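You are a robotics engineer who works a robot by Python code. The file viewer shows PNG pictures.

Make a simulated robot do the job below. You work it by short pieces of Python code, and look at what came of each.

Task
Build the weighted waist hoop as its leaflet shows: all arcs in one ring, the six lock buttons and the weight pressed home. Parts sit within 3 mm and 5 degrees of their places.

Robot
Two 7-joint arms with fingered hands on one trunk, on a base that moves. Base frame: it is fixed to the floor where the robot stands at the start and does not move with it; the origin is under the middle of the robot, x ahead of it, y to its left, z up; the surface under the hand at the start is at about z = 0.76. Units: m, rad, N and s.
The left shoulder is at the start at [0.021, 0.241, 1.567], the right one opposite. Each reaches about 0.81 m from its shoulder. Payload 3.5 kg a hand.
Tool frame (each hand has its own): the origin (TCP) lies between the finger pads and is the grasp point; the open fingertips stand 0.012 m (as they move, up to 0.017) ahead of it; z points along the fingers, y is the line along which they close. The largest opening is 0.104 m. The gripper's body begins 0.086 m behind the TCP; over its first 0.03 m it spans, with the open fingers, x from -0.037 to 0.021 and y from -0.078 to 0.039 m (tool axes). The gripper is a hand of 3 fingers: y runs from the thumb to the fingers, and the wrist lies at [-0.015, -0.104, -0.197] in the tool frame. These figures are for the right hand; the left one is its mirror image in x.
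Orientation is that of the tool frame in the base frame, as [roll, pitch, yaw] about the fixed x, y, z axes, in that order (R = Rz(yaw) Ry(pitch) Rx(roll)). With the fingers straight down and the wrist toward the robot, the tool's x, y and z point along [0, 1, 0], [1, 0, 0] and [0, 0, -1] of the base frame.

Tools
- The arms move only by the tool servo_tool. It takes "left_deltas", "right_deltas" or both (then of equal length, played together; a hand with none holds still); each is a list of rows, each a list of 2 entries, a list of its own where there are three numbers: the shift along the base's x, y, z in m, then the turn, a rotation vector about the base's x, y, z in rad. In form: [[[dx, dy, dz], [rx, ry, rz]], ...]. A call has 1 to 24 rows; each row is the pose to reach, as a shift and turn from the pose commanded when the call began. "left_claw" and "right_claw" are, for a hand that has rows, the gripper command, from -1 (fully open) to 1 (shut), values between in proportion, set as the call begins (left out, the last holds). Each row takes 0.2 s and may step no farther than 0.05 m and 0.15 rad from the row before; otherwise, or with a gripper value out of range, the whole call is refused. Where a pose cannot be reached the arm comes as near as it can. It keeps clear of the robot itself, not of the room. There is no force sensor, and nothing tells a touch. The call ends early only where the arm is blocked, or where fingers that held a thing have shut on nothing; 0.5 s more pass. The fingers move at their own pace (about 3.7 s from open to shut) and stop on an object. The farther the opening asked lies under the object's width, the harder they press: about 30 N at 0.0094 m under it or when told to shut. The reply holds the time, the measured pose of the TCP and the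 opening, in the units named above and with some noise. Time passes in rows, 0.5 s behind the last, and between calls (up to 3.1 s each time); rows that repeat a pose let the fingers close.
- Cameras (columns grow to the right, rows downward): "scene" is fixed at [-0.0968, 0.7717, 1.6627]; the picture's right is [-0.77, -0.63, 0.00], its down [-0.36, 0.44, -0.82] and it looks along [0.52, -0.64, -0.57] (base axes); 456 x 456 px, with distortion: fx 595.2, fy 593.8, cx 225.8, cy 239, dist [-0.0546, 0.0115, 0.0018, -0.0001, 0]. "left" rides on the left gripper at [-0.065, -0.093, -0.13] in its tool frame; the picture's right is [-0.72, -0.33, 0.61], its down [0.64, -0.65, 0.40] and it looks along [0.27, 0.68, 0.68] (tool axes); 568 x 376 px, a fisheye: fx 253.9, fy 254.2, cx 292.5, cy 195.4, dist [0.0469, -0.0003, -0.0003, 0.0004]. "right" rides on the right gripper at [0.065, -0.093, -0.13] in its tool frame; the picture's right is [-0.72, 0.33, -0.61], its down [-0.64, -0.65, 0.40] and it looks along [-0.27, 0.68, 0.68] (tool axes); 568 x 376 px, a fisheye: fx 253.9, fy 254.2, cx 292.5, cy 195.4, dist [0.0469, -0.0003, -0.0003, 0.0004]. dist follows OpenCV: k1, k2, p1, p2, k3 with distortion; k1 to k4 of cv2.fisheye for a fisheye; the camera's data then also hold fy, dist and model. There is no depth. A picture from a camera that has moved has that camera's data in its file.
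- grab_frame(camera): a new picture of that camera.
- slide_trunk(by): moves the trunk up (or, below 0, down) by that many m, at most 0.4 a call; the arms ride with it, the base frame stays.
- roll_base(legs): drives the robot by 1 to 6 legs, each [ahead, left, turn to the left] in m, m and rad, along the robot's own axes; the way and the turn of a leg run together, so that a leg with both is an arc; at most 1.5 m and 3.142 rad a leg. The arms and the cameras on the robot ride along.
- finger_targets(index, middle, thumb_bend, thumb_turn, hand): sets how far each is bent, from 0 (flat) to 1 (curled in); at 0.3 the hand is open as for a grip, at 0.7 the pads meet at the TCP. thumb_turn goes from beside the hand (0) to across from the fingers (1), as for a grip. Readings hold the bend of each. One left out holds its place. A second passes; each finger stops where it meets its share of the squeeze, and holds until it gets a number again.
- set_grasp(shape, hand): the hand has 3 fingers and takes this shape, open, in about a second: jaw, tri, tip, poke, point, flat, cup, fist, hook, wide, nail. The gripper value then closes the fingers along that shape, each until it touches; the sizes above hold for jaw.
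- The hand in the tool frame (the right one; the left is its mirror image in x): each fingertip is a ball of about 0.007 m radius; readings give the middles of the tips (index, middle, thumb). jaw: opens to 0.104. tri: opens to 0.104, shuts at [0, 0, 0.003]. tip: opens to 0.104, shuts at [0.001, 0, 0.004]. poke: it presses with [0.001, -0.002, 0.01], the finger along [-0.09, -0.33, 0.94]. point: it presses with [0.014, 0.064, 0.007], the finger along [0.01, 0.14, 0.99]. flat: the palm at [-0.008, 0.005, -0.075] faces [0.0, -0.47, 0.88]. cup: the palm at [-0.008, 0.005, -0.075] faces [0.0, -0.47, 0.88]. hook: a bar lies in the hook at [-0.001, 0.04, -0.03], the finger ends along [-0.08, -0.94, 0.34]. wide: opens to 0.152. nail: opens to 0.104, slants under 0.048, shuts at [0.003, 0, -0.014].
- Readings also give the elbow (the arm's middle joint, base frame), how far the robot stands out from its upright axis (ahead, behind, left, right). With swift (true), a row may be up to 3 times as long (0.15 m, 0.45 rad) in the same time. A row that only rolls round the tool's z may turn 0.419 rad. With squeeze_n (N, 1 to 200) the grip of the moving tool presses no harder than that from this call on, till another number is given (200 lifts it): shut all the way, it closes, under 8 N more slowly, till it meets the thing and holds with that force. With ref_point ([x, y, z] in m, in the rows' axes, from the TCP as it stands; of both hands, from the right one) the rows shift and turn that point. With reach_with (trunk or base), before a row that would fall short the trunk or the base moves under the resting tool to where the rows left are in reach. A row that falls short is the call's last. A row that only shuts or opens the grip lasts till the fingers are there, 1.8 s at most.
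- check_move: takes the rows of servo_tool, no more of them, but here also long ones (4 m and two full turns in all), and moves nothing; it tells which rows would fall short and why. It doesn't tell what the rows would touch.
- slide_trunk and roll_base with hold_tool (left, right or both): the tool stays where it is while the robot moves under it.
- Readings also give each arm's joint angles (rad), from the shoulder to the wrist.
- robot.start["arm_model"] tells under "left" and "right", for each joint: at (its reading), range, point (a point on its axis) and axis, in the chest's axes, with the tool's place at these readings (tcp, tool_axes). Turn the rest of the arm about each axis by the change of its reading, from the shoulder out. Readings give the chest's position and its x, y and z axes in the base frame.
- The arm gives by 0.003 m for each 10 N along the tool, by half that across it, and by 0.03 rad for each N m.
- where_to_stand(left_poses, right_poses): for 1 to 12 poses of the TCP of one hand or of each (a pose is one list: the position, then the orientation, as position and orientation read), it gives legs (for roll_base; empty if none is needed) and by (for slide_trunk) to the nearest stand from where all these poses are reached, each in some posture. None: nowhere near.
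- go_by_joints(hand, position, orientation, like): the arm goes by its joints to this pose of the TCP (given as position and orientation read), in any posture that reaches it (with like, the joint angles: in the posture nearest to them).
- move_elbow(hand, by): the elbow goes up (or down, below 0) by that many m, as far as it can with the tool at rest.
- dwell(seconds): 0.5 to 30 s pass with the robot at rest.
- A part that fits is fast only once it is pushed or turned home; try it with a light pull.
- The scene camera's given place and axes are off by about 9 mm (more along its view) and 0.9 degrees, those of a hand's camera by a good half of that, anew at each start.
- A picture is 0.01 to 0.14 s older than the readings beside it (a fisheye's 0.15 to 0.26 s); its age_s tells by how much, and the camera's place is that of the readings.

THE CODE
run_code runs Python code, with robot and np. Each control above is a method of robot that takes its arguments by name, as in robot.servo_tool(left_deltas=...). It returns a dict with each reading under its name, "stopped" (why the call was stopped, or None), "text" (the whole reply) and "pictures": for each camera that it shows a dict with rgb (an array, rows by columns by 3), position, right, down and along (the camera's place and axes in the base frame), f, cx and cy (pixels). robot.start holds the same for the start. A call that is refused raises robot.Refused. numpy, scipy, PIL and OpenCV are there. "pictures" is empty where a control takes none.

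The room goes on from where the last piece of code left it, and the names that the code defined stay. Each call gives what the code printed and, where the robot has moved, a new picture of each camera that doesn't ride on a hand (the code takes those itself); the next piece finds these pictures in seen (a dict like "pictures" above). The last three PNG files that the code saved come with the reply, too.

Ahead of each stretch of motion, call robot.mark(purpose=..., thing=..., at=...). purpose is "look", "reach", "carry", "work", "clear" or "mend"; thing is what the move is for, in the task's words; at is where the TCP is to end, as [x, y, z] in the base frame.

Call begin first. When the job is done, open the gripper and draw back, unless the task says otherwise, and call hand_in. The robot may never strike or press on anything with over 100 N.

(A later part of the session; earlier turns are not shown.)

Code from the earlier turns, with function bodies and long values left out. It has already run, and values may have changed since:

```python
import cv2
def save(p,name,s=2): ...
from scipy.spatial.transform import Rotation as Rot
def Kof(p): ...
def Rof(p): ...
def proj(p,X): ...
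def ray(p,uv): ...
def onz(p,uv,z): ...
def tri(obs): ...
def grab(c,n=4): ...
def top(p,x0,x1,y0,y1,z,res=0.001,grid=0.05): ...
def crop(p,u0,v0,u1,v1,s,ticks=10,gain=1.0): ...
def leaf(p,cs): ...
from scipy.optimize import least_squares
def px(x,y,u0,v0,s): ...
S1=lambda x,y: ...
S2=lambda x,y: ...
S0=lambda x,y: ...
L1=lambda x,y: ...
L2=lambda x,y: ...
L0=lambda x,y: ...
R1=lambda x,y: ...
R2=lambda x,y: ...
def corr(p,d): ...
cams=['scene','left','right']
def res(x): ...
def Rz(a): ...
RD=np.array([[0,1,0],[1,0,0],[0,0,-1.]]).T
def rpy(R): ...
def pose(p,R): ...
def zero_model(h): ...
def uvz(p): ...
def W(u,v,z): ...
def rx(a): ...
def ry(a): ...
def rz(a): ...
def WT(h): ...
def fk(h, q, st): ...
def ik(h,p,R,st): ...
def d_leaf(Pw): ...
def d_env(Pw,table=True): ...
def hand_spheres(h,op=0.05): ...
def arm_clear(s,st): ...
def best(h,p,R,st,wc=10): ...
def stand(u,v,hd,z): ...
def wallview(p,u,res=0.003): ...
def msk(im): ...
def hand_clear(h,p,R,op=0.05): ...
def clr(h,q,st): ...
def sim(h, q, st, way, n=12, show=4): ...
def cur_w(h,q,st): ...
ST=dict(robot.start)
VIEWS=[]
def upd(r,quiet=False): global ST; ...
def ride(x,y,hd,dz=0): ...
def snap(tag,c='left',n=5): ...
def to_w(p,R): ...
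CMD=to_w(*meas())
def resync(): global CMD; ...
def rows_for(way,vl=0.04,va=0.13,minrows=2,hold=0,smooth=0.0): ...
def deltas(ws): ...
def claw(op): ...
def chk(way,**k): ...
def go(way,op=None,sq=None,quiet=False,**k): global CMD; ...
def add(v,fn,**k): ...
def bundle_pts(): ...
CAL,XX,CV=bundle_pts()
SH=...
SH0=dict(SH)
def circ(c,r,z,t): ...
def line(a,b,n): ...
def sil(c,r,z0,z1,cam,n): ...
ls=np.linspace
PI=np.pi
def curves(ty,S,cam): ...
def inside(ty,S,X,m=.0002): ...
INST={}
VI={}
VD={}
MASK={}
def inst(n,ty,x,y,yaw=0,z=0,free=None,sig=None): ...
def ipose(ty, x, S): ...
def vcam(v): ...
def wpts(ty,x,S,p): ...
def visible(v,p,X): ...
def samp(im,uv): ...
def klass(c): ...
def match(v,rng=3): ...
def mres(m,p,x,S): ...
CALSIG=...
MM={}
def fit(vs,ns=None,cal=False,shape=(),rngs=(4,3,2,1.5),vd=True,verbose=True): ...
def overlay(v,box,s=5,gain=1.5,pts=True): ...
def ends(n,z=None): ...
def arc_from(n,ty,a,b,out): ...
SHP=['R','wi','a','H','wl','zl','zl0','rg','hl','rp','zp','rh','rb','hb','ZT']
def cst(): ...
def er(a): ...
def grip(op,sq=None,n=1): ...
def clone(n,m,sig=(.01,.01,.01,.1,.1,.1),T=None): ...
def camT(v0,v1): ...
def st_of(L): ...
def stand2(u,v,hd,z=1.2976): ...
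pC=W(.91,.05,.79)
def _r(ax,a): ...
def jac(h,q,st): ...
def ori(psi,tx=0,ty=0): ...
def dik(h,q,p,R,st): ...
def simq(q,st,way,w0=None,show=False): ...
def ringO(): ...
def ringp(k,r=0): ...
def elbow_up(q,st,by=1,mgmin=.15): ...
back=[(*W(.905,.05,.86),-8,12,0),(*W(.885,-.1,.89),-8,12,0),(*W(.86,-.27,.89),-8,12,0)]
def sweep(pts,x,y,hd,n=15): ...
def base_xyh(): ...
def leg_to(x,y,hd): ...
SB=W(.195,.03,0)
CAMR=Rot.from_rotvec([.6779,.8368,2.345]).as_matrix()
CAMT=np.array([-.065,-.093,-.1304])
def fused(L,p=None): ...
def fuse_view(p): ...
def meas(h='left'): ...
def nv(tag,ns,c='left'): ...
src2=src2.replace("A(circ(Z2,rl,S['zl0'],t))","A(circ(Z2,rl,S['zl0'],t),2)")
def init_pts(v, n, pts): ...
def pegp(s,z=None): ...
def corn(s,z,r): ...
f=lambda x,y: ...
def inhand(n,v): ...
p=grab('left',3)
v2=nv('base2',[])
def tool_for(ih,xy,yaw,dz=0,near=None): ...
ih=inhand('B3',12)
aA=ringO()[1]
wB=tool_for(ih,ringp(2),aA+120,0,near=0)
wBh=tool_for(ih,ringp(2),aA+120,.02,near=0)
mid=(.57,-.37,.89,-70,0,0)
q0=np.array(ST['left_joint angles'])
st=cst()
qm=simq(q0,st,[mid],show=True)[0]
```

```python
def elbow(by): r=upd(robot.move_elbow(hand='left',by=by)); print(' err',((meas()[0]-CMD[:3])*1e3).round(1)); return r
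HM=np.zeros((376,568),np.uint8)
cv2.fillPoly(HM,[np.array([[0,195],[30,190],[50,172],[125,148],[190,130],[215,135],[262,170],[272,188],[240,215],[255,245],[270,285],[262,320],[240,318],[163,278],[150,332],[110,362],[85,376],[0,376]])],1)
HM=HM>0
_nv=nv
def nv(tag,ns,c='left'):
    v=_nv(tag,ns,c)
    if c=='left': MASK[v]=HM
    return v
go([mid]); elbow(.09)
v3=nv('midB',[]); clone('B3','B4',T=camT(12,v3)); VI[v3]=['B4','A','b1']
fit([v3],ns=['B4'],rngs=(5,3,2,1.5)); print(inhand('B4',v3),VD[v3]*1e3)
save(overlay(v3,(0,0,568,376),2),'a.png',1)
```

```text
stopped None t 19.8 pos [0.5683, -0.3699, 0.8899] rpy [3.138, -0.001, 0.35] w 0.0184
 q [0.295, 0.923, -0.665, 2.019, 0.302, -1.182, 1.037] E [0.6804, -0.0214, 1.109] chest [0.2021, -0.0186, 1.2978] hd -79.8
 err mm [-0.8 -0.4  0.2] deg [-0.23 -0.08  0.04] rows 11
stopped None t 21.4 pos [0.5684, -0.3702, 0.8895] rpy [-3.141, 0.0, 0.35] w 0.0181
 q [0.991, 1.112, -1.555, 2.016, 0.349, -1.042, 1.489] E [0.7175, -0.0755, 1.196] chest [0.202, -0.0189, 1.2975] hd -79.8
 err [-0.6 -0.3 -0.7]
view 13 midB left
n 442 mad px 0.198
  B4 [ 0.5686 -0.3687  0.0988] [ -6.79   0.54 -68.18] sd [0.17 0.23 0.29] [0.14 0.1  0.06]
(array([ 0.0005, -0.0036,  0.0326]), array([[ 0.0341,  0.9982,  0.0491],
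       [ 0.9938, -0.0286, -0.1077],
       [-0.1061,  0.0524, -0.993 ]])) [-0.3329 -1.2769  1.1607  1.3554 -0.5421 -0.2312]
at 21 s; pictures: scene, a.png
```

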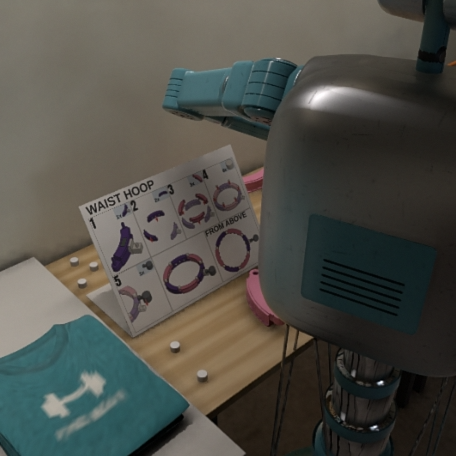

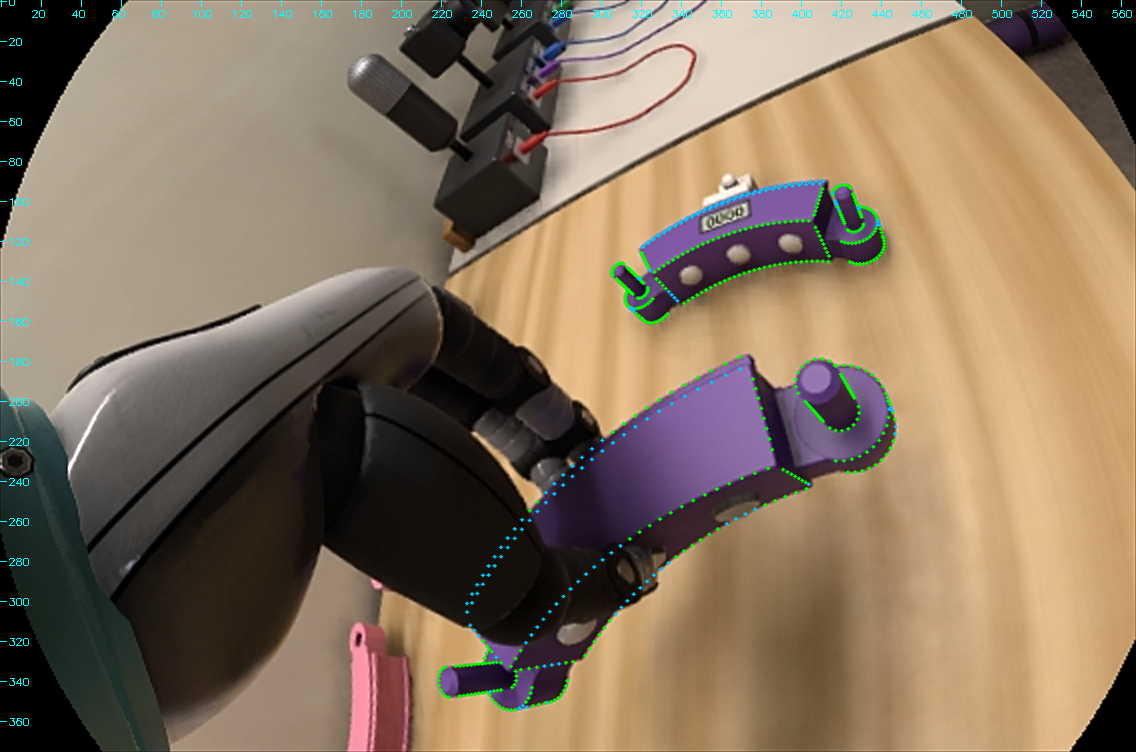

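```python
GV=[0,1,2,3,4,5,6,9,10,11,12,13]
for v in GV:
    if VIEWS[v]['cam']=='left': MASK[v]=HM
fit(GV,cal=True,shape=SHP,rngs=(2,1.5),verbose=['A'])
ih=inhand('B4',13); aA=ringO()[1]
wBh=tool_for(ih,ringp(2),aA+120,.02,near=0); print(wBh)
go([wBh])
v4=nv('hoverB',[]); clone('B4','B5',T=camT(13,v4)); VI[v4]=['B5','A','k3','k2']; GV.append(v4)
fit([v4],ns=['B5'],rngs=(5,3,2)); fit(GV,cal=True,shape=SHP,rngs=(2,1.5),verbose=['A','B5','k3']); print(inhand('B5',v4),{v:(VD[v]*1e3).round(1) for v in GV})
save(overlay(v4,(0,0,568,376),2),'a.png',1)
```

```text
n 5080 mad px 0.145
  A [ 0.519  -0.5622  0.    ] [   0.      0.   -103.16] sd [0.48 0.47 0.01] [0.01 0.01 0.09]
{'scene': array([-0.0019,  0.0055, -0.0119, -0.0071, -0.011 , -0.0022]), 'left': array([ 0.0007, -0.0019,  0.0103, -0.0089, -0.0056,  0.0042]), 'right': array([ 0.0024, -0.001 , -0.0102, -0.0005, -0.0022,  0.0004])} sdL [0.0012 0.0009 0.0014 0.0008 0.0007 0.0008]
{'R': 150.43, 'wi': 14.58, 'a': 61.35, 'H': 39.43, 'wl': 18.97, 'zl': 36.32, 'zl0': 2.0, 'rg': 13.76, 'hl': 20.07, 'rp': 5.39, 'zp': 49.61, 'rh': 6.26, 'rb': 10.05, 'hb': 14.39, 'ZT': 758.4}
[ 0.7036 -0.3724  0.8107 14.8309  6.136   2.7871]
stopped None t 24.4 pos [0.7012, -0.3724, 0.8102] rpy [-3.035, -0.049, 1.834] w 0.0181
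 q [0.906, 0.759, -1.306, 1.178, 0.733, -1.48, 2.192] E [0.6561, -0.1421, 1.1428] chest [0.2009, -0.0182, 1.2983] hd -79.9
 err mm [-2.4 -0.1 -0.3] deg [ 0.04 -0.    0.15] rows 13
view 14 hoverB left
n 338 mad px 0.226
  B5 [ 0.6967 -0.3742  0.0192] [-1.79 -0.09 16.24] sd [0.23 0.17 0.29] [0.12 0.18 0.07]
n 5434 mad px 0.145
  A [ 0.5187 -0.5618  0.    ] [   0.      0.   -103.15] sd [0.43 0.39 0.01] [0.01 0.01 0.09]
  B5 [ 0.6957 -0.3735  0.0192] [-1.72  0.01 16.25] sd [0.45 0.36 0.35] [0.14 0.2  0.1 ]
  k3 [ 0.828 -0.479  0.   ] [  0.     0.   172.08] sd [0.49 0.44 0.01] [0.01 0.01 0.15]
{'scene': array([-0.0023,  0.0045, -0.0109, -0.0076, -0.0104, -0.0027]), 'left': array([ 0.0004, -0.0026,  0.0101, -0.0094, -0.0054,  0.0043]), 'right': array([ 0.003 , -0.0015, -0.0103, -0.0009, -0.0031, -0.0001])} sdL [0.0012 0.0008 0.0014 0.0007 0.0006 0.0008]
{'R': 150.24, 'wi': 14.62, 'a': 61.37, 'H': 39.44, 'wl': 18.94, 'zl': 36.26, 'zl0': 2.0, 'rg': 13.77, 'hl': 20.02, 'rp': 5.38, 'zp': 49.55, 'rh': 6.23, 'rb': 10.04, 'hb': 14.36, 'ZT': 759.21}
(array([-0.0009, -0.0024,  0.0324]), array([[ 0.0215,  0.9967,  0.0783],
       [ 0.9951, -0.0138, -0.0983],
       [-0.0969,  0.0801, -0.9921]])) {0: array([-0.,  0., -0., -0., -0., -0.]), 1: array([ 0.4,  0.1, -0. , -0.5,  1. , -0.7]), 2: array([ 0.4, -0.1,  0.1, -0.1,  0.8,  0.5]), 3: array([-0.4,  0.4, -0.1, -0.9, -0.4,  0.9]), 4: array([-0.3,  0.1, -0.2,  0.1, -0.9, -0.5]), 5: array([ 0. , -0.6,  0.4,  0.7, -0.9, -1.6]), 6: array([-0.4,  0.8,  0.4,  0.3, -0.3,  0.9]), 9: array([-1.4, -1.1, -1.7,  0.8, -1.4, -0.3]), 10: array([ 1.1,  0.7,  0.1, -0.6,  1. ,  0.2]), 11: array([ 0.5,  0.2, -0. , -0.3,  1.1,  0.4]), 12: array([-0.1, -0.1,  0.5,  0.3, -0.4,  0.1]), 13: array([ 0.1, -0.1,  0.3,  0. , -0. ,  0.2]), 14: array([ 0.2, -0.3,  0.1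,  0.1,  0.2,  0.1])}
at 24 s; pictures: scene, a.png
```

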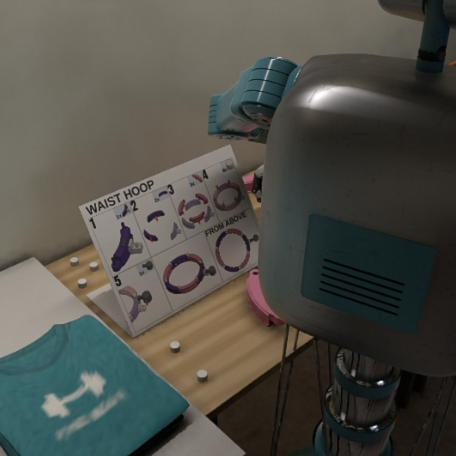

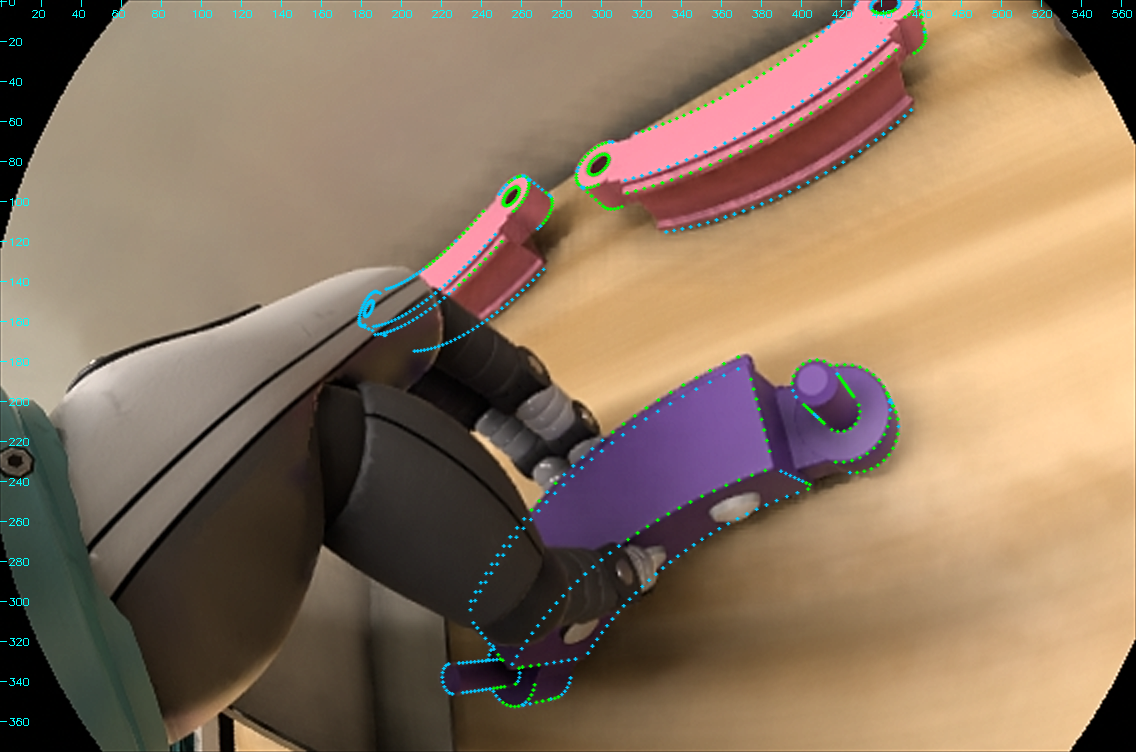

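```python
HZ=np.zeros((376,568),np.uint8)
cv2.fillPoly(HZ,[np.array([[0,190],[50,167],[125,143],[190,125],[220,130],[275,160],[312,205],[315,260],[358,300],[358,358],[325,358],[290,326],[240,326],[167,286],[155,338],[115,368],[90,376],[0,376]])],1); HZ=HZ>0
a=src2.index("good&=(k1[j]|k2[j]|k1[1]|k2[1])&"); b=src2.index("\n",a)
src2=src2[:a]+"hz=HZ[uv[k,1].astype(int),uv[k,0].astype(int)] if VIEWS[v]['cam']=='left' else np.ones(len(k),bool); good&=(k1[j]|k2[j]|k1[1]|k2[1])&(~hz|((kn(k1,c1)|(c1.min(1)>130))&(kn(k2,c2)|(c2.min(1)>130))))"+src2[b:]
src2=src2.replace("pur=(b>g*1.25+2)&(b>r*.9); pk=(r>g*1.35+2)&(b>g*.88)&~pur","pur=(b>g*1.2+1)&(b>r*.85); pk=(r>g*1.3+1)&(b>g*.9)&~pur")
src2=src2.replace("def vcam(v): return corr(VIEWS[v],CAL[VIEWS[v]['cam']]+VD.get(v,np.zeros(6)))","def vcam(v): return corr(VIEWS[v],CAL[VIEWS[v]['cam']]+np.r_[VD.get(v,np.zeros(6)),np.zeros(4)])")
src2=src2.replace("d0=CAL[p['cam']]+VD.get(v,np.zeros(6))","d0=CAL[p['cam']]+np.r_[VD.get(v,np.zeros(6)),np.zeros(4)]").replace("-r)/1e-5 for e in np.eye(6)]\n                    if vd: cols+=list(ix['v',v]); J+=Jc","-r)/1e-5 for e in np.eye(10)[:10 if cal else 6]]\n                    if vd: cols+=list(ix['v',v]); J+=Jc[:6]").replace("(('c',k),6)","(('c',k),10)")
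src2=src2.replace("CALSIG={","CALSIG_={").replace("VSIG=np.array([.0005]*3+[.001]*3); MM={}","")
def corr(p,d):
    q=dict(p); R=Rof(p); R2_=Rot.from_rotvec(d[3:6]).as_matrix().T@R
    q['position']=p['position']+d[:3]@R; q['right'],q['down'],q['along']=R2_
    if len(d)>6: q['f']=p['f']*(1+d[6]); q['fy']=p['fy']*(1+d[6]); q['cx']=p['cx']+d[7]*p['f']; q['cy']=p['cy']+d[8]*p['f']; q['dist']=p['dist']+np.eye(len(p['dist']))[0]*d[9]
    return q
for c in cams: CAL[c]=np.r_[CAL[c][:6],np.zeros(4)]; CALSIG[c]=np.r_[CALSIG[c][:6],.008,.006,.006,.005]
exec(src2[src2.index('def vcam'):])
fit(GV,cal=True,shape=SHP,rngs=(3,2,1.5,1.5),verbose=['A','B5','k3']); print({v:(VD[v]*1e3).round(1) for v in GV})
for n,v in [('B2',11),('B3',12),('B4',13),('B5',14)]: a=inhand(n,v); print(a[0],np.degrees(Rot.from_matrix(a[1]@RD.T).as_rotvec()))
def resplot(v,box,s=4,k=15):
    im=crop(VIEWS[v],*box,s,gain=1.5,ticks=20); f=lambda q:(int(((q[0]-box[0]+.5)*s-.5)),int(((q[1]-box[1]+.5)*s-.5)))
    for m in MM[v]:
        for t,N,r in zip(m['tg'],m['N'],m['r']): cv2.line(im,f(t),f(t-N*r*k),(0,255,0),1,cv2.LINE_AA)
    return im
save(resplot(13,(200,80,460,365)),'a.png',1)
```

```text
n 5668 mad px 0.147
  A [ 0.5189 -0.5614  0.    ] [   0.      0.   -103.15] sd [0.43 0.43 0.01] [0.01 0.01 0.09]
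  B5 [ 0.6953 -0.3733  0.0193] [-1.75 -0.03 16.2 ] sd [0.47 0.38 0.34] [0.13 0.19 0.1 ]
  k3 [ 0.8279 -0.4785  0.    ] [  0.     0.   171.96] sd [0.51 0.46 0.01] [0.01 0.01 0.15]
{'scene': array([-0.0025,  0.0036, -0.0085, -0.0069, -0.0083, -0.0029, -0.0016,  0.0023, -0.0014, -0.0003]), 'left': array([ 0.0001, -0.0021,  0.0095, -0.0089, -0.005 ,  0.0043,  0.002 , -0.0002,  0.0002,  0.0009]), 'right': array([ 0.003 , -0.0019, -0.0083, -0.0022, -0.0032, -0.0001, -0.0034,  0.0008,  0.0011,  0.0017])} sdL [0.0012 0.0008 0.0015 0.0021 0.0024 0.0008 0.0012 0.0025 0.0022 0.001 ]
{'R': 150.18, 'wi': 14.66, 'a': 61.37, 'H': 39.43, 'wl': 18.92, 'zl': 36.21, 'zl0': 2.0, 'rg': 13.77, 'hl': 19.97, 'rp': 5.38, 'zp': 49.5, 'rh': 6.23, 'rb': 10.04, 'hb': 14.41, 'ZT': 759.09}
{0: array([-0.,  0., -0., -0., -0., -0.]), 1: array([ 0.4,  0. , -0.2, -0.2,  1.2, -0.6]), 2: array([ 0.4, -0.1,  0.2, -0.1,  0.9,  0.4]), 3: array([-0.4,  0.4, -0. , -1. , -0.5,  0.9]), 4: array([-0.4,  0.1, -0.2,  0.1, -0.9, -0.4]), 5: array([ 0. , -0.6,  0.2,  0.5, -0.9, -1.7]), 6: array([-0.4,  0.8,  0.5,  0.4, -0.5,  0.8]), 9: array([-1.4, -1.2, -1.3,  0.8, -1.3, -0.3]), 10: array([ 1.1,  0.7,  0.1, -0.6,  1. ,  0.2]), 11: array([ 0.5,  0.2, -0.1, -0.2,  0.9,  0.3]), 12: array([-0.1, -0.2,  0.4,  0.3, -0.3,  0.1]), 13: array([ 0.1, -0. ,  0.3, -0.1,  0.1,  0.2]), 14: array([ 0.2, -0.3,  0.2, -0. ,  0.3,  0.1])}
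[-0.0009 -0.0029  0.0319] [-6.1899 -3.3814 -0.8809]
[-0.0014 -0.0031  0.0322] [-5.8915 -3.3394 -0.6722]
[ 0.0002 -0.0027  0.0319] [-6.1327 -2.8817 -1.835 ]
[-0.0007 -0.0027  0.0323] [-5.6415 -4.5882 -0.9632]
at 24 s; pictures: a.png
```

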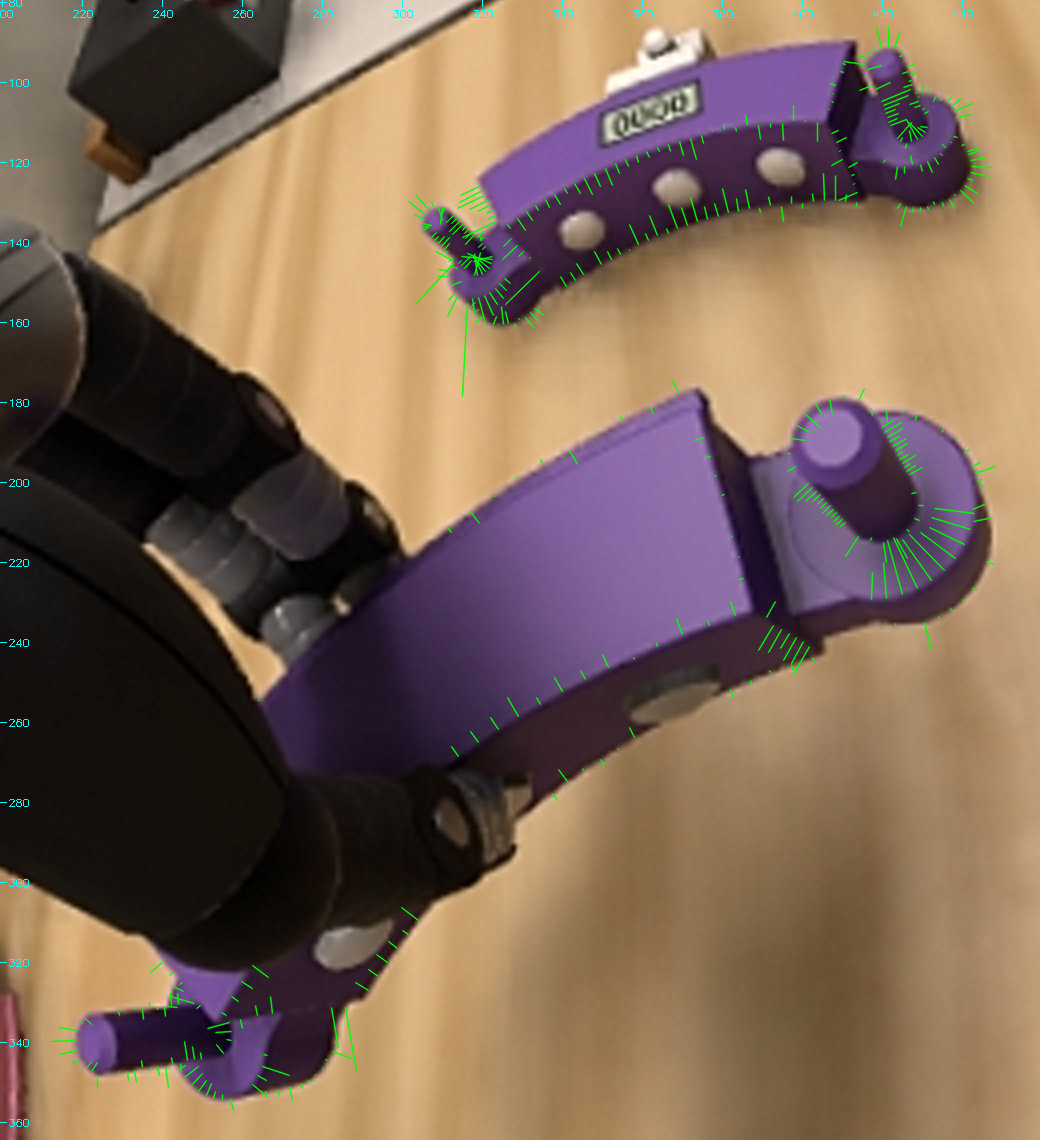

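```python
for c in cams: CAL[c][6:]=0; CALSIG[c][6:]=[.001,1e-4,1e-4,1e-4]
src2=src2.replace("z0,z1=(S['hl'],H) if ty=='pink'","z0,z1=(S['hl2'],H) if ty=='pink'"); SH['hl2']=SH0['hl2']=.02; SHP.append('hl2'); SHP.remove('zl0')
SH0.update(wi=.015,H=.04,wl=.019,zl=.0365,rg=.014,hl=.02,rp=.0055,zp=.05,rh=.006,rb=.01,hb=.014,a=.0614); SH['wo']=.015; SH['zl0']=.003
exec(src2[src2.index('def curves'):src2.index('INST={}')])
def align(n,xy,yaw,dz,base=None):
    I=INST[n]; Ro=ipose(I['ty'],I['x'],SH)[0]; dR=rz(np.radians(yaw))@Ro.T; po=I['x'][:3]+[0,0,SH['ZT']]; c=CMD if base is None else base
    w=to_w(np.r_[xy,SH['ZT']+dz]+dR@(c[:3]-po),dR@ori(*c[3:])); w[3]+=360*np.round((c[3]-w[3])/360); return w
CNT=[0]; HELD=['B5',14]
def track(tag,statics,rngs=(5,3,2,1.5),glob=True,sig=(.01,.01,.01,.2,.2,.2),verbose=True):
    v=nv(tag,[]); n=HELD[0].split('_')[0]+'_%d'%v; clone(HELD[0],n,T=camT(HELD[1],v),sig=sig); VI[v]=[n]+list(statics); HELD[:]=[n,v]
    fit([v],ns=[n],rngs=rngs,verbose=verbose); a=inhand(n,v); print(' inhand',a[0],np.degrees(Rot.from_matrix(a[1]@RD.T).as_rotvec()).round(2),'VD',(VD[v]*1e3).round(1))
    if glob: GV.append(v)
    return n,v
fit(GV,cal=True,shape=SHP,rngs=(2,1.5),verbose=['A','B5'])
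aA=ringO()[1]; print(ringp(2),aA+120)
w=align('B5',ringp(2),aA+120,.002); print(w-CMD)
go([w],vl=.01)
n,v=track('lowB',['k3','k2'])
save(overlay(v,(190,130,470,376),3),'a.png',1)
```

```text
n 5678 mad px 0.151
  A [ 0.5188 -0.5616  0.    ] [   0.      0.   -103.16] sd [0.43 0.4  0.01] [0.01 0.01 0.09]
  B5 [ 0.6956 -0.3734  0.0191] [-1.73  0.01 16.24] sd [0.45 0.36 0.33] [0.12 0.19 0.09]
{'scene': array([-0.0032,  0.0041, -0.0108, -0.0078, -0.0097, -0.0025, -0.0001,  0.    , -0.    , -0.    ]), 'left': array([ 0.0002, -0.0024,  0.0098, -0.0091, -0.0052,  0.0043,  0.0011, -0.    ,  0.    ,  0.    ]), 'right': array([ 0.0028, -0.0017, -0.01  , -0.0008, -0.0033, -0.    , -0.0001,  0.    ,  0.    ,  0.    ])} sdL [0.0012 0.0008 0.0014 0.0007 0.0007 0.0008 0.0007 0.0001 0.0001 0.0001]
{'R': 150.23, 'wi': 14.65, 'a': 61.36, 'H': 39.47, 'wl': 18.92, 'zl': 36.29, 'rg': 13.77, 'hl': 20.0, 'rp': 5.38, 'zp': 49.53, 'rh': 6.23, 'rb': 10.04, 'hb': 14.4, 'ZT': 759.25, 'hl2': 20.14}
[ 0.6967 -0.3718] 16.841185434808537
[ 0.0012  0.0007 -0.0171  0.6341 -0.4522  1.6735]
stopped None t 25.5 pos [0.7038, -0.372, 0.7925] rpy [-3.038, -0.074, 1.84] w 0.0181
 q [0.897, 0.703, -1.307, 1.065, 0.731, -1.449, 2.155] E [0.649, -0.1486, 1.1333] chest [0.201, -0.0181, 1.2983] hd -79.8
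 err mm [-1.2 -0.2 -0.4] deg [-0.22  0.12 -0.05] rows 3
view 15 lowB left
n 366 mad px 0.234
  B5_15 [ 0.6973 -0.3717  0.0015] [-0.36  0.21 16.61] sd [0.31 0.21 0.29] [0.11 0.16 0.07]
 inhand [-0.0008 -0.0026  0.0322] [-5.56 -4.65 -0.94] VD [ 0.2  0.2  0.6 -0.6  0.3  0.2]
at 26 s; pictures: scene, a.png
```

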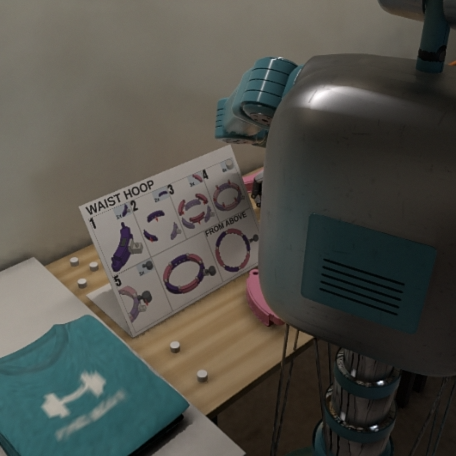

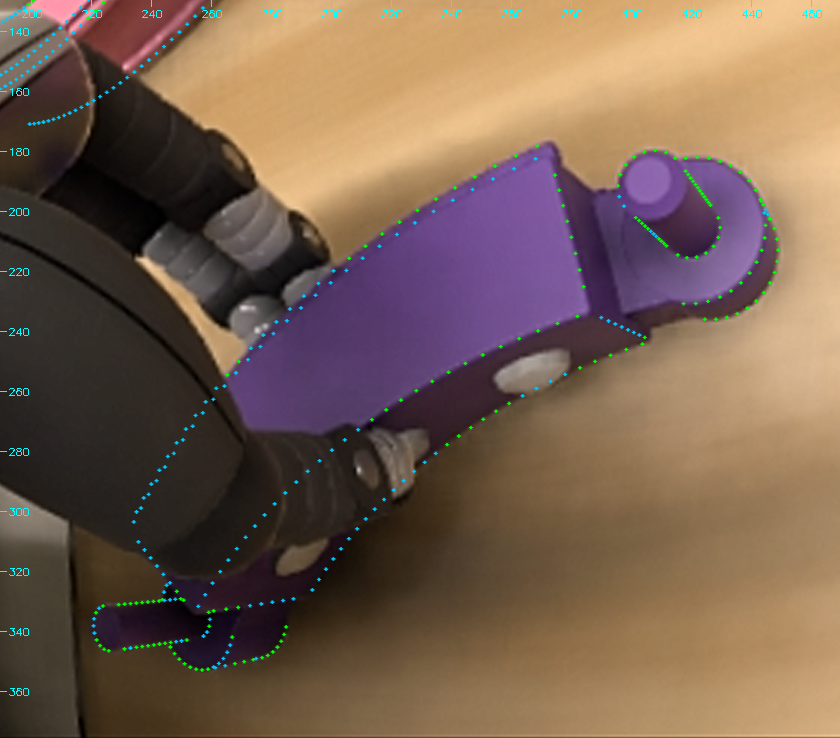

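```python
w=align(n,ringp(2),aA+120,-.0005); print(w-CMD)
go([w],vl=.01,minrows=1)
robot.mark(purpose='clear',thing='purple arc',at=[float(CMD[0]),float(CMD[1]),.86])
def release(d=.13):
    b=ST['left_bend']; r=upd(robot.finger_targets(index=b[0]-d,middle=b[1]-d,thumb_bend=b[2]-d,hand='left')); print(' tips',r['left_fingertips'],r['left_bend'])
release()
v=nv('relB',['B','k3','k2']); inst('B','purple',*ringp(2),aA+120); GV.append(v)
fit([v],ns=['B'],rngs=(6,4,2,1.5)); print(VD[v]*1e3)
save(overlay(v,(190,130,470,376),3),'a.png',1)
```

```text
[-0.0007 -0.0002 -0.0019  0.2547 -0.2959  0.2927]
stopped None t 26.1 pos [0.703, -0.3719, 0.7921] rpy [-3.048, -0.078, 1.843] w 0.0181
 q [0.899, 0.693, -1.311, 1.049, 0.728, -1.45, 2.154] E [0.642, -0.1501, 1.1358] chest [0.2007, -0.0179, 1.2983] hd -79.8
 err mm [-0.8 -0.   0.5] deg [-0.26 -0.07 -0.16] rows 2
stopped None t 27.2 pos [0.7037, -0.3716, 0.7907] rpy [-3.048, -0.078, 1.841] w 0.0573
 q [0.897, 0.689, -1.311, 1.044, 0.726, -1.447, 2.154] E [0.6427, -0.1526, 1.133] chest [0.2008, -0.0181, 1.2983] hd -79.8
 tips [[-0.0052, 0.0302, 0.0037], [0.0112, 0.0307, 0.0043], [0.004, -0.0411, 0.0017]] [0.51, 0.51, 0.48, 1.0]
view 16 relB left
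n 380 mad px 0.244
  B [ 0.6969 -0.3712  0.    ] [ 0.   0.  16.4] sd [0.22 0.19 0.01] [0.01 0.01 0.07]
[ 0.7236 -0.237   1.1952  0.1142  0.1761 -0.2244]
at 27 s; pictures: scene, a.png
```

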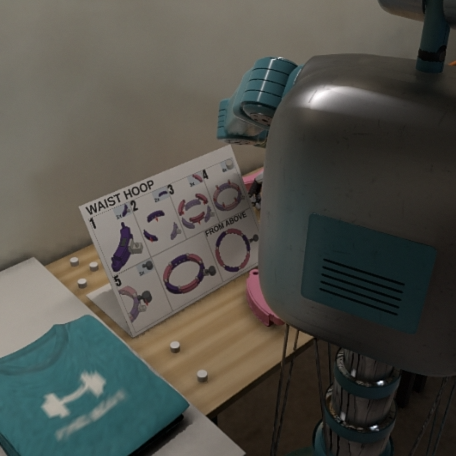

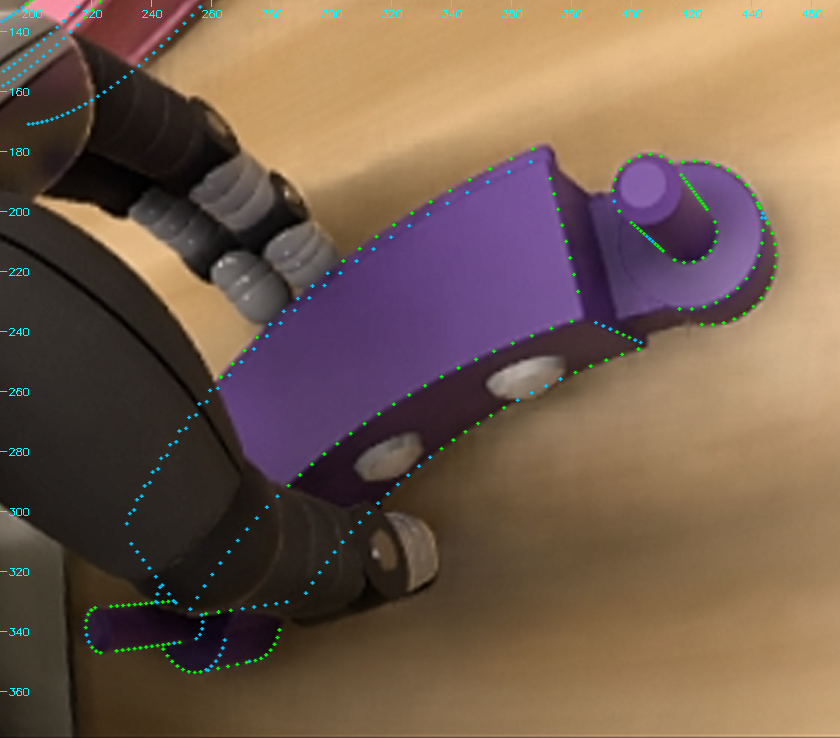

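```python
go([CMD+[0,0,.07,0,0,0]],vl=.03,quiet=True)
v=nv('upB',['B','k3','k2']); GV.append(v)
robot.mark(purpose='reach',thing='purple arc behind the leaflet',at=[float(a) for a in pC])
simq(np.array(ST['left_joint angles']),cst(),back[::-1]+[(*pC,-8,12,0)],show=True)
go([(*W(.85,-.25,.89),-8,12,0)],op=.056)
v=nv('toC',['k2','k3','B']); GV.append(v)
fit(GV,cal=True,shape=SHP,rngs=(3,2,1.5),verbose=['A','B','k2','k3'])
save(overlay(v,(0,0,568,376),2,gain=2.5),'a.png',1)
```

```text
err mm [-0.8 -1.  -0.4] deg [-0.25 -0.08 -0.24] rows 4
view 17 upB left
[ 0.81 -0.39  0.89 -8.   12.    0.  ] [ 1.02  1.02 -1.26  1.13  0.91 -1.18  1.52] mg 0.49 arm 0.072 hand 0.087 dq 0.21 [ 0.71 -0.01  1.2 ]
[ 0.86 -0.22  0.89 -8.   12.    0.  ] [ 0.77  1.51 -1.32  1.53  1.   -0.9   1.61] mg 0.85 arm 0.050 hand 0.048 dq 0.21 [0.73 0.12 1.27]
[ 0.9  -0.08  0.86 -8.   12.    0.  ] [ 0.57  1.7  -1.55  1.5   0.99 -0.41  1.69] mg 0.86 arm 0.050 hand 0.042 dq 0.21 [0.72 0.16 1.31]
[ 0.91 -0.08  0.79 -8.   12.    0.  ] [ 0.53  1.48 -1.62  1.24  0.93 -0.31  1.78] mg 0.93 arm 0.028 hand 0.037 dq 0.21 [0.73 0.14 1.25]
stopped None t 30.0 pos [0.8065, -0.3654, 0.8908] rpy [-2.928, 0.001, 1.426] w 0.0561
 q [0.963, 1.094, -1.227, 1.274, 0.899, -1.199, 1.573] E [0.7144, -0.081, 1.2054] chest [0.2008, -0.0182, 1.2979] hd -79.8
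 err mm [-1.2  0.4  0.4] deg [ 0.01  0.22 -0.34] rows 5
view 18 toC left
n 7093 mad px 0.161
  A [ 0.5187 -0.5615  0.    ] [   0.      0.   -103.18] sd [0.41 0.37 0.01] [0.01 0.01 0.08]
  B [ 0.6972 -0.3709  0.    ] [ 0.    0.   16.29] sd [0.35 0.29 0.01] [0.01 0.01 0.07]
  k2 [ 0.8788 -0.2754  0.    ] [  0.     0.   171.56] sd [0.45 0.33 0.01] [0.01 0.01 0.2 ]
  k3 [ 0.8272 -0.4787  0.    ] [  0.     0.   171.98] sd [0.39 0.32 0.01] [0.01 0.01 0.08]
{'scene': array([-0.0024,  0.0031, -0.0093, -0.0076, -0.0102, -0.0027, -0.0001,  0.    , -0.    , -0.    ]), 'left': array([-0.0006, -0.0032,  0.0098, -0.0089, -0.0057,  0.0044,  0.0003, -0.    ,  0.    ,  0.    ]), 'right': array([ 0.0037, -0.0026, -0.0109, -0.0011, -0.0031, -0.0001, -0.0001,  0.    ,  0.    ,  0.    ])} sdL [0.0011 0.0007 0.0013 0.0007 0.0006 0.0007 0.0007 0.0001 0.0001 0.0001]
{'R': 149.95, 'wi': 14.68, 'a': 61.38, 'H': 39.52, 'wl': 18.88, 'zl': 36.3, 'rg': 13.79, 'hl': 19.99, 'rp': 5.37, 'zp': 49.51, 'rh': 6.22, 'rb': 10.03, 'hb': 14.39, 'ZT': 761.0, 'hl2': 20.2}
at 30 s; pictures: scene, a.png
```

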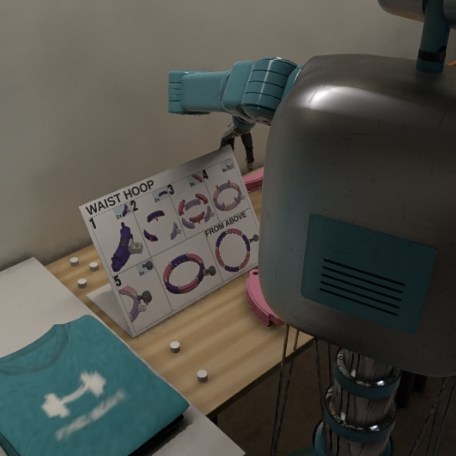

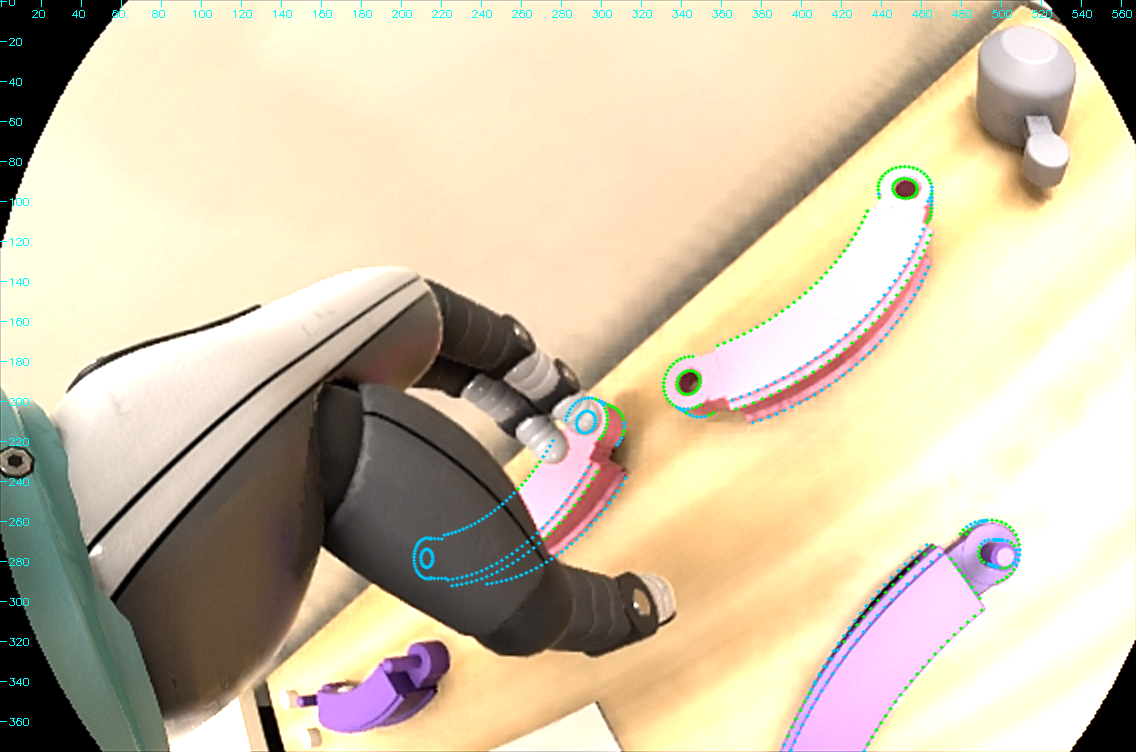

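```python
SH['R']=.15; SHP.remove('R')
p=vcam(18); a=onz(p,L0(386,664),.8105); b=onz(p,L0(299,701),.8105); print(uvz(a),uvz(b),np.linalg.norm(a-b))
arc_from('C0','purple',a,b,172); VI[18].append('C0')
fit([18],ns=['C0'],rngs=(3,2,1.5)); print(uvz(np.r_[INST['C0']['x'][:3]]))
save(overlay(18,(130,300,250,376),8,gain=2),'a.png',1)
```

```text
[ 0.8796 -0.0083  0.8105] [0.8965 0.1412 0.8105] 0.15047153045519754
n 460 mad px 0.216
  C0 [ 0.8688 -0.0523  0.    ] [  0.     0.   165.43] sd [0.26 0.41 0.01] [0.01 0.01 0.12]
[0.8676 0.0691 0.    ]
at 30 s; pictures: a.png
```

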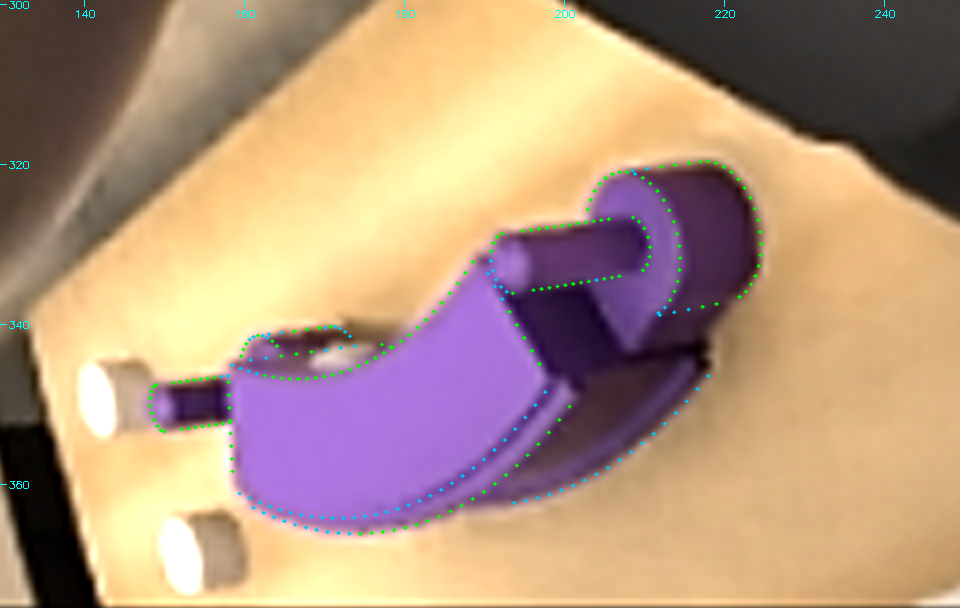

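```python
def draw_arm(p,L,box,s):
    im=crop(p,*box,s,gain=2,ticks=0); t,R,S,E,Wp=fk('left',L['left_joint angles'],st_of(L)); c,r=hand_spheres('left'); Pw=np.r_[t+c@R.T,E+(Wp-E)*ls(0,1,9)[:,None]]; r=np.r_[r,[.065,.055,.05,.045,.045,.045,.045,.045,.05]]
    q=corr(p,CAL[p['cam']])
    for X,rr in zip(Pw,r):
        uv=proj(q,X); cv2.circle(im,(int((uv[0]-box[0])*s),int((uv[1]-box[1])*s)),int(rr/np.linalg.norm(X-q['position'])*q['f']*s),(255,255,0),1)
    return im
save(np.hstack([draw_arm(VIEWS[8],VIEWS[8]['st'],(60,140,270,320),4),draw_arm(VIEWS[0],VIEWS[0]['st'],(306,80,456,260),4)]),'a.png',1)
xC=INST['C0']['x']; aC=np.degrees(xC[5]); gC=xC[:2]-.002*er(aC); q0=np.array(ST['left_joint angles'])
for tx in (16,18,20,22):
    print(tx); simq(q0,cst(),[(*W(.865,-.1,.885),-10,tx,0),(*gC,.86,aC-180,tx,0),(*gC,.787,aC-180,tx,0)],show=True)
```

```text
16
[  0.84  -0.22   0.88 -10.    16.     0.  ] [ 0.73  1.51 -1.28  1.55  1.07 -0.89  1.54] mg 0.84 arm 0.045 hand 0.038 dq 0.08 [0.73 0.13 1.27]
[  0.87  -0.05   0.86 -14.57  16.     0.  ] [ 0.51  1.76 -1.59  1.59  0.99 -0.31  1.62] mg 0.80 arm 0.037 hand 0.027 dq 0.10 [0.72 0.17 1.32]
[  0.87  -0.05   0.79 -14.57  16.     0.  ] [ 0.52  1.54 -1.7   1.36  0.78 -0.22  1.87] mg 0.87 arm 0.012 hand 0.019 dq 0.10 [0.73 0.15 1.26]
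18
[  0.84  -0.22   0.88 -10.    18.     0.  ] [ 0.73  1.51 -1.28  1.52  1.14 -0.89  1.48] mg 0.84 arm 0.049 hand 0.042 dq 0.08 [0.73 0.13 1.26]
[  0.87  -0.05   0.86 -14.57  18.     0.  ] [ 0.5   1.76 -1.57  1.56  1.19 -0.31  1.42] mg 0.81 arm 0.044 hand 0.032 dq 0.10 [0.72 0.17 1.32]
[  0.87  -0.05   0.79 -14.57  18.     0.  ] [ 0.48  1.53 -1.65  1.33  1.07 -0.21  1.58] mg 0.88 arm 0.019 hand 0.026 dq 0.10 [0.73 0.15 1.26]
20
[  0.84  -0.22   0.88 -10.    20.     0.  ] [ 0.73  1.5  -1.27  1.49  1.2  -0.89  1.41] mg 0.84 arm 0.053 hand 0.046 dq 0.08 [0.73 0.12 1.26]
[  0.87  -0.05   0.86 -14.57  20.     0.  ] [ 0.5   1.75 -1.56  1.53  1.39 -0.32  1.23] mg 0.82 arm 0.051 hand 0.038 dq 0.10 [0.72 0.17 1.32]
[  0.87  -0.05   0.79 -14.57  20.     0.  ] [ 0.46  1.52 -1.62  1.3   1.36 -0.22  1.28] mg 0.89 arm 0.026 hand 0.034 dq 0.10 [0.73 0.14 1.26]
22
[  0.84  -0.22   0.88 -10.    22.     0.  ] [ 0.74  1.49 -1.26  1.45  1.27 -0.9   1.35] mg 0.84 arm 0.056 hand 0.049 dq 0.08 [0.73 0.12 1.26]
[  0.87  -0.05   0.86 -14.57  22.     0.  ] [ 0.51  1.74 -1.55  1.49  1.56 -0.34  1.05] mg 0.83 arm 0.058 hand 0.043 dq 0.10 [0.72 0.17 1.32]
[  0.87  -0.05   0.79 -14.57  22.     0.  ] [ 0.46  1.52 -1.61  1.26  1.63 -0.24  1.01] mg 0.90 arm 0.031 hand 0.042 dq 0.10 [0.73 0.14 1.25]
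at 30 s; pictures: a.png
```

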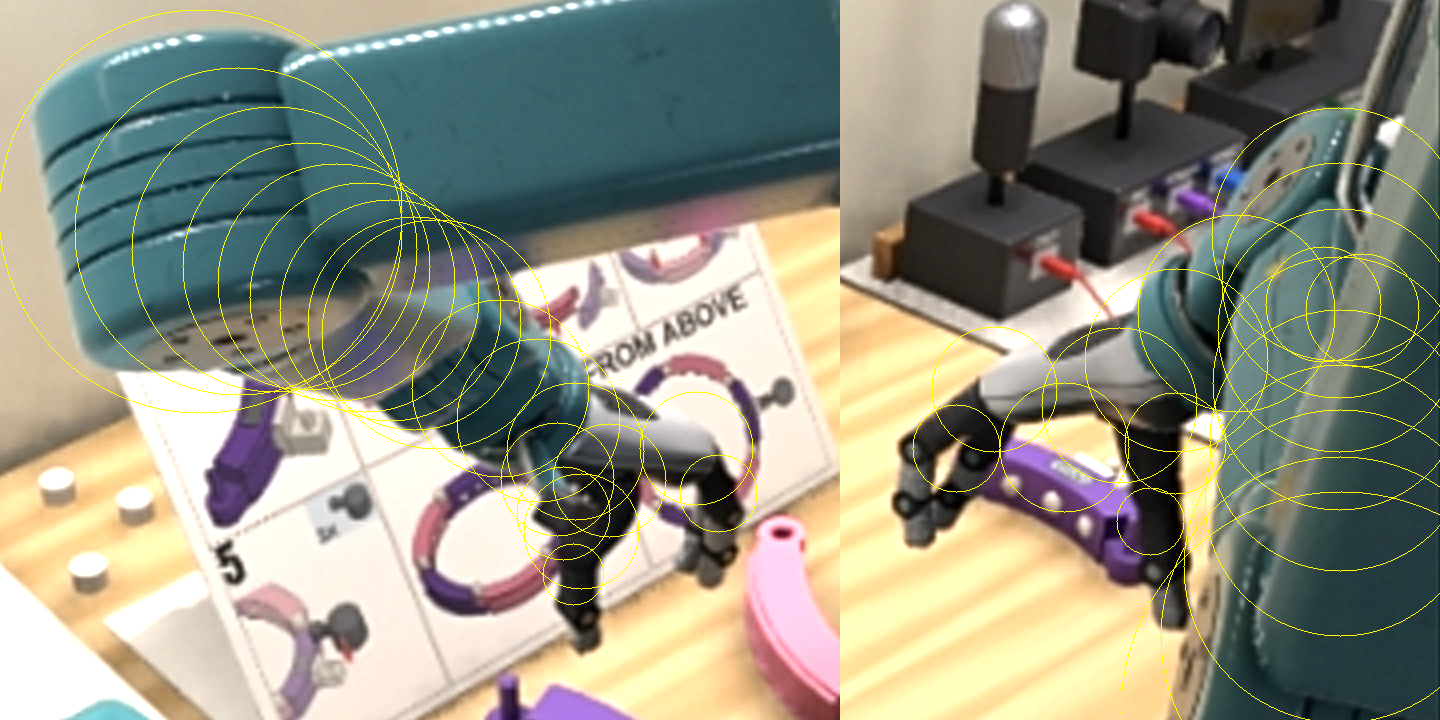

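```python
gC=xC[:2]-.0012*er(aC)
robot.mark(purpose='reach',thing='purple arc behind the leaflet',at=[float(gC[0]),float(gC[1]),.789])
go([(*W(.868,-.1,.885),-10,18,0),(*gC,.85,aC-180,18,0)],vl=.035,smooth=1)
print(clr('left',np.array(ST['left_joint angles']),cst()))
v=nv('hoverC',['C0','k2','b4','b5']); GV.append(v)
fit([18,v],ns=['C0','b4','b5'],rngs=(4,3,2,1.5)); print(VD[v]*1e3)
save(overlay(v,(0,0,568,376),2,gain=1.5),'a.png',1)
```

```text
stopped None t 32.6 pos [0.8696, -0.0508, 0.849] rpy [-2.829, 0.003, 1.32] w 0.0561
 q [0.543, 1.733, -1.62, 1.546, 1.136, -0.295, 1.48] E [0.7351, 0.0697, 1.3132] chest [0.1999, -0.0189, 1.2971] hd -79.9
 err mm [-1.6  0.5 -0.9] deg [-0.23 -0.04  0.2 ] rows 11
(np.float64(0.035065397927318734), np.float64(0.03401557619304405), array([0.7358, 0.0675, 1.3132]))
view 19 hoverC left
n 630 mad px 0.231
  C0 [ 0.8686 -0.0527  0.    ] [  0.     0.   165.45] sd [0.19 0.26 0.01] [0.01 0.01 0.11]
  b4 [0.9469 0.125  0.    ] [0. 0. 0.] sd [0.41 0.62 0.01] [0.01 0.01 0.01]
  b5 [0.8945 0.1065 0.    ] [0. 0. 0.] sd [0.33 0.55 0.01] [0.01 0.01 0.01]
[-0.1757  0.1501  0.0267 -0.0836 -0.1636  0.314 ]
at 33 s; pictures: scene, a.png
```

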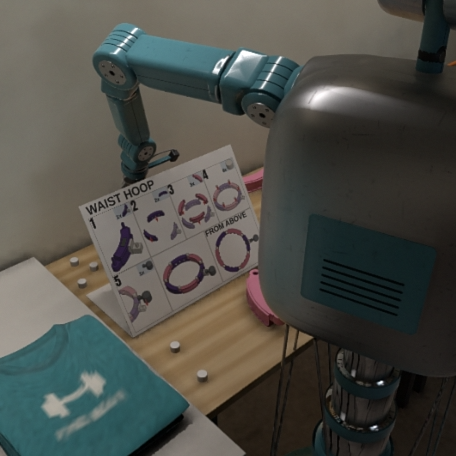

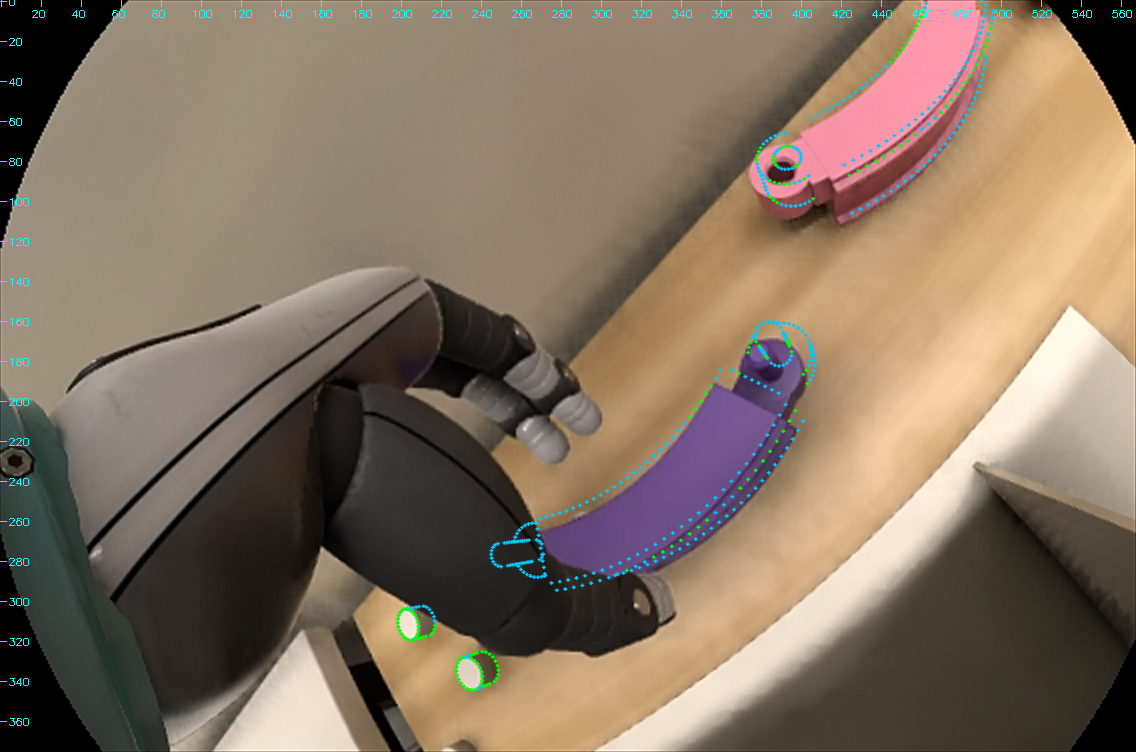

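```python
print([round(p['age_s'],2) for p in VIEWS])
p=grab('left',3); print(p['position']-VIEWS[19]['raw'][0],np.percentile(np.abs(p['rgb'].astype(float)-VIEWS[19]['rgb']),99.9),p['age_s'])
upd(robot.dwell(seconds=.5))
GV.remove(19); v=nv('hoverC2',['C0','k2','b4','b5']); GV.append(v)
print(np.percentile(np.abs(VIEWS[v]['rgb'].astype(float)-VIEWS[19]['rgb']),99.9),VIEWS[v]['position']-VIEWS[19]['position'])
save(overlay(v,(180,0,568,376),2.5,gain=1.5),'a.png',1)
```

```text
[0.06, 0.22, 0.17, 0.21, 0.2, 0.23, 0.23, 0.17, 0.09, 0.2, 0.2, 0.23, 0.22, 0.22, 0.2, 0.23, 0.22, 0.22, 0.21, 0.21]
[0. 0. 0.] 4.0 0.207
stopped None t 33.1 pos [0.8694, -0.0513, 0.849] rpy [-2.829, 0.001, 1.315] w 0.0561
 q [0.541, 1.733, -1.618, 1.546, 1.14, -0.297, 1.471] E [0.7351, 0.0697, 1.3132] chest [0.1999, -0.019, 1.2971] hd -79.8
view 20 hoverC2 left
82.0 [-0.0005 -0.0001 -0.0002]
at 33 s; pictures: scene, a.png
```

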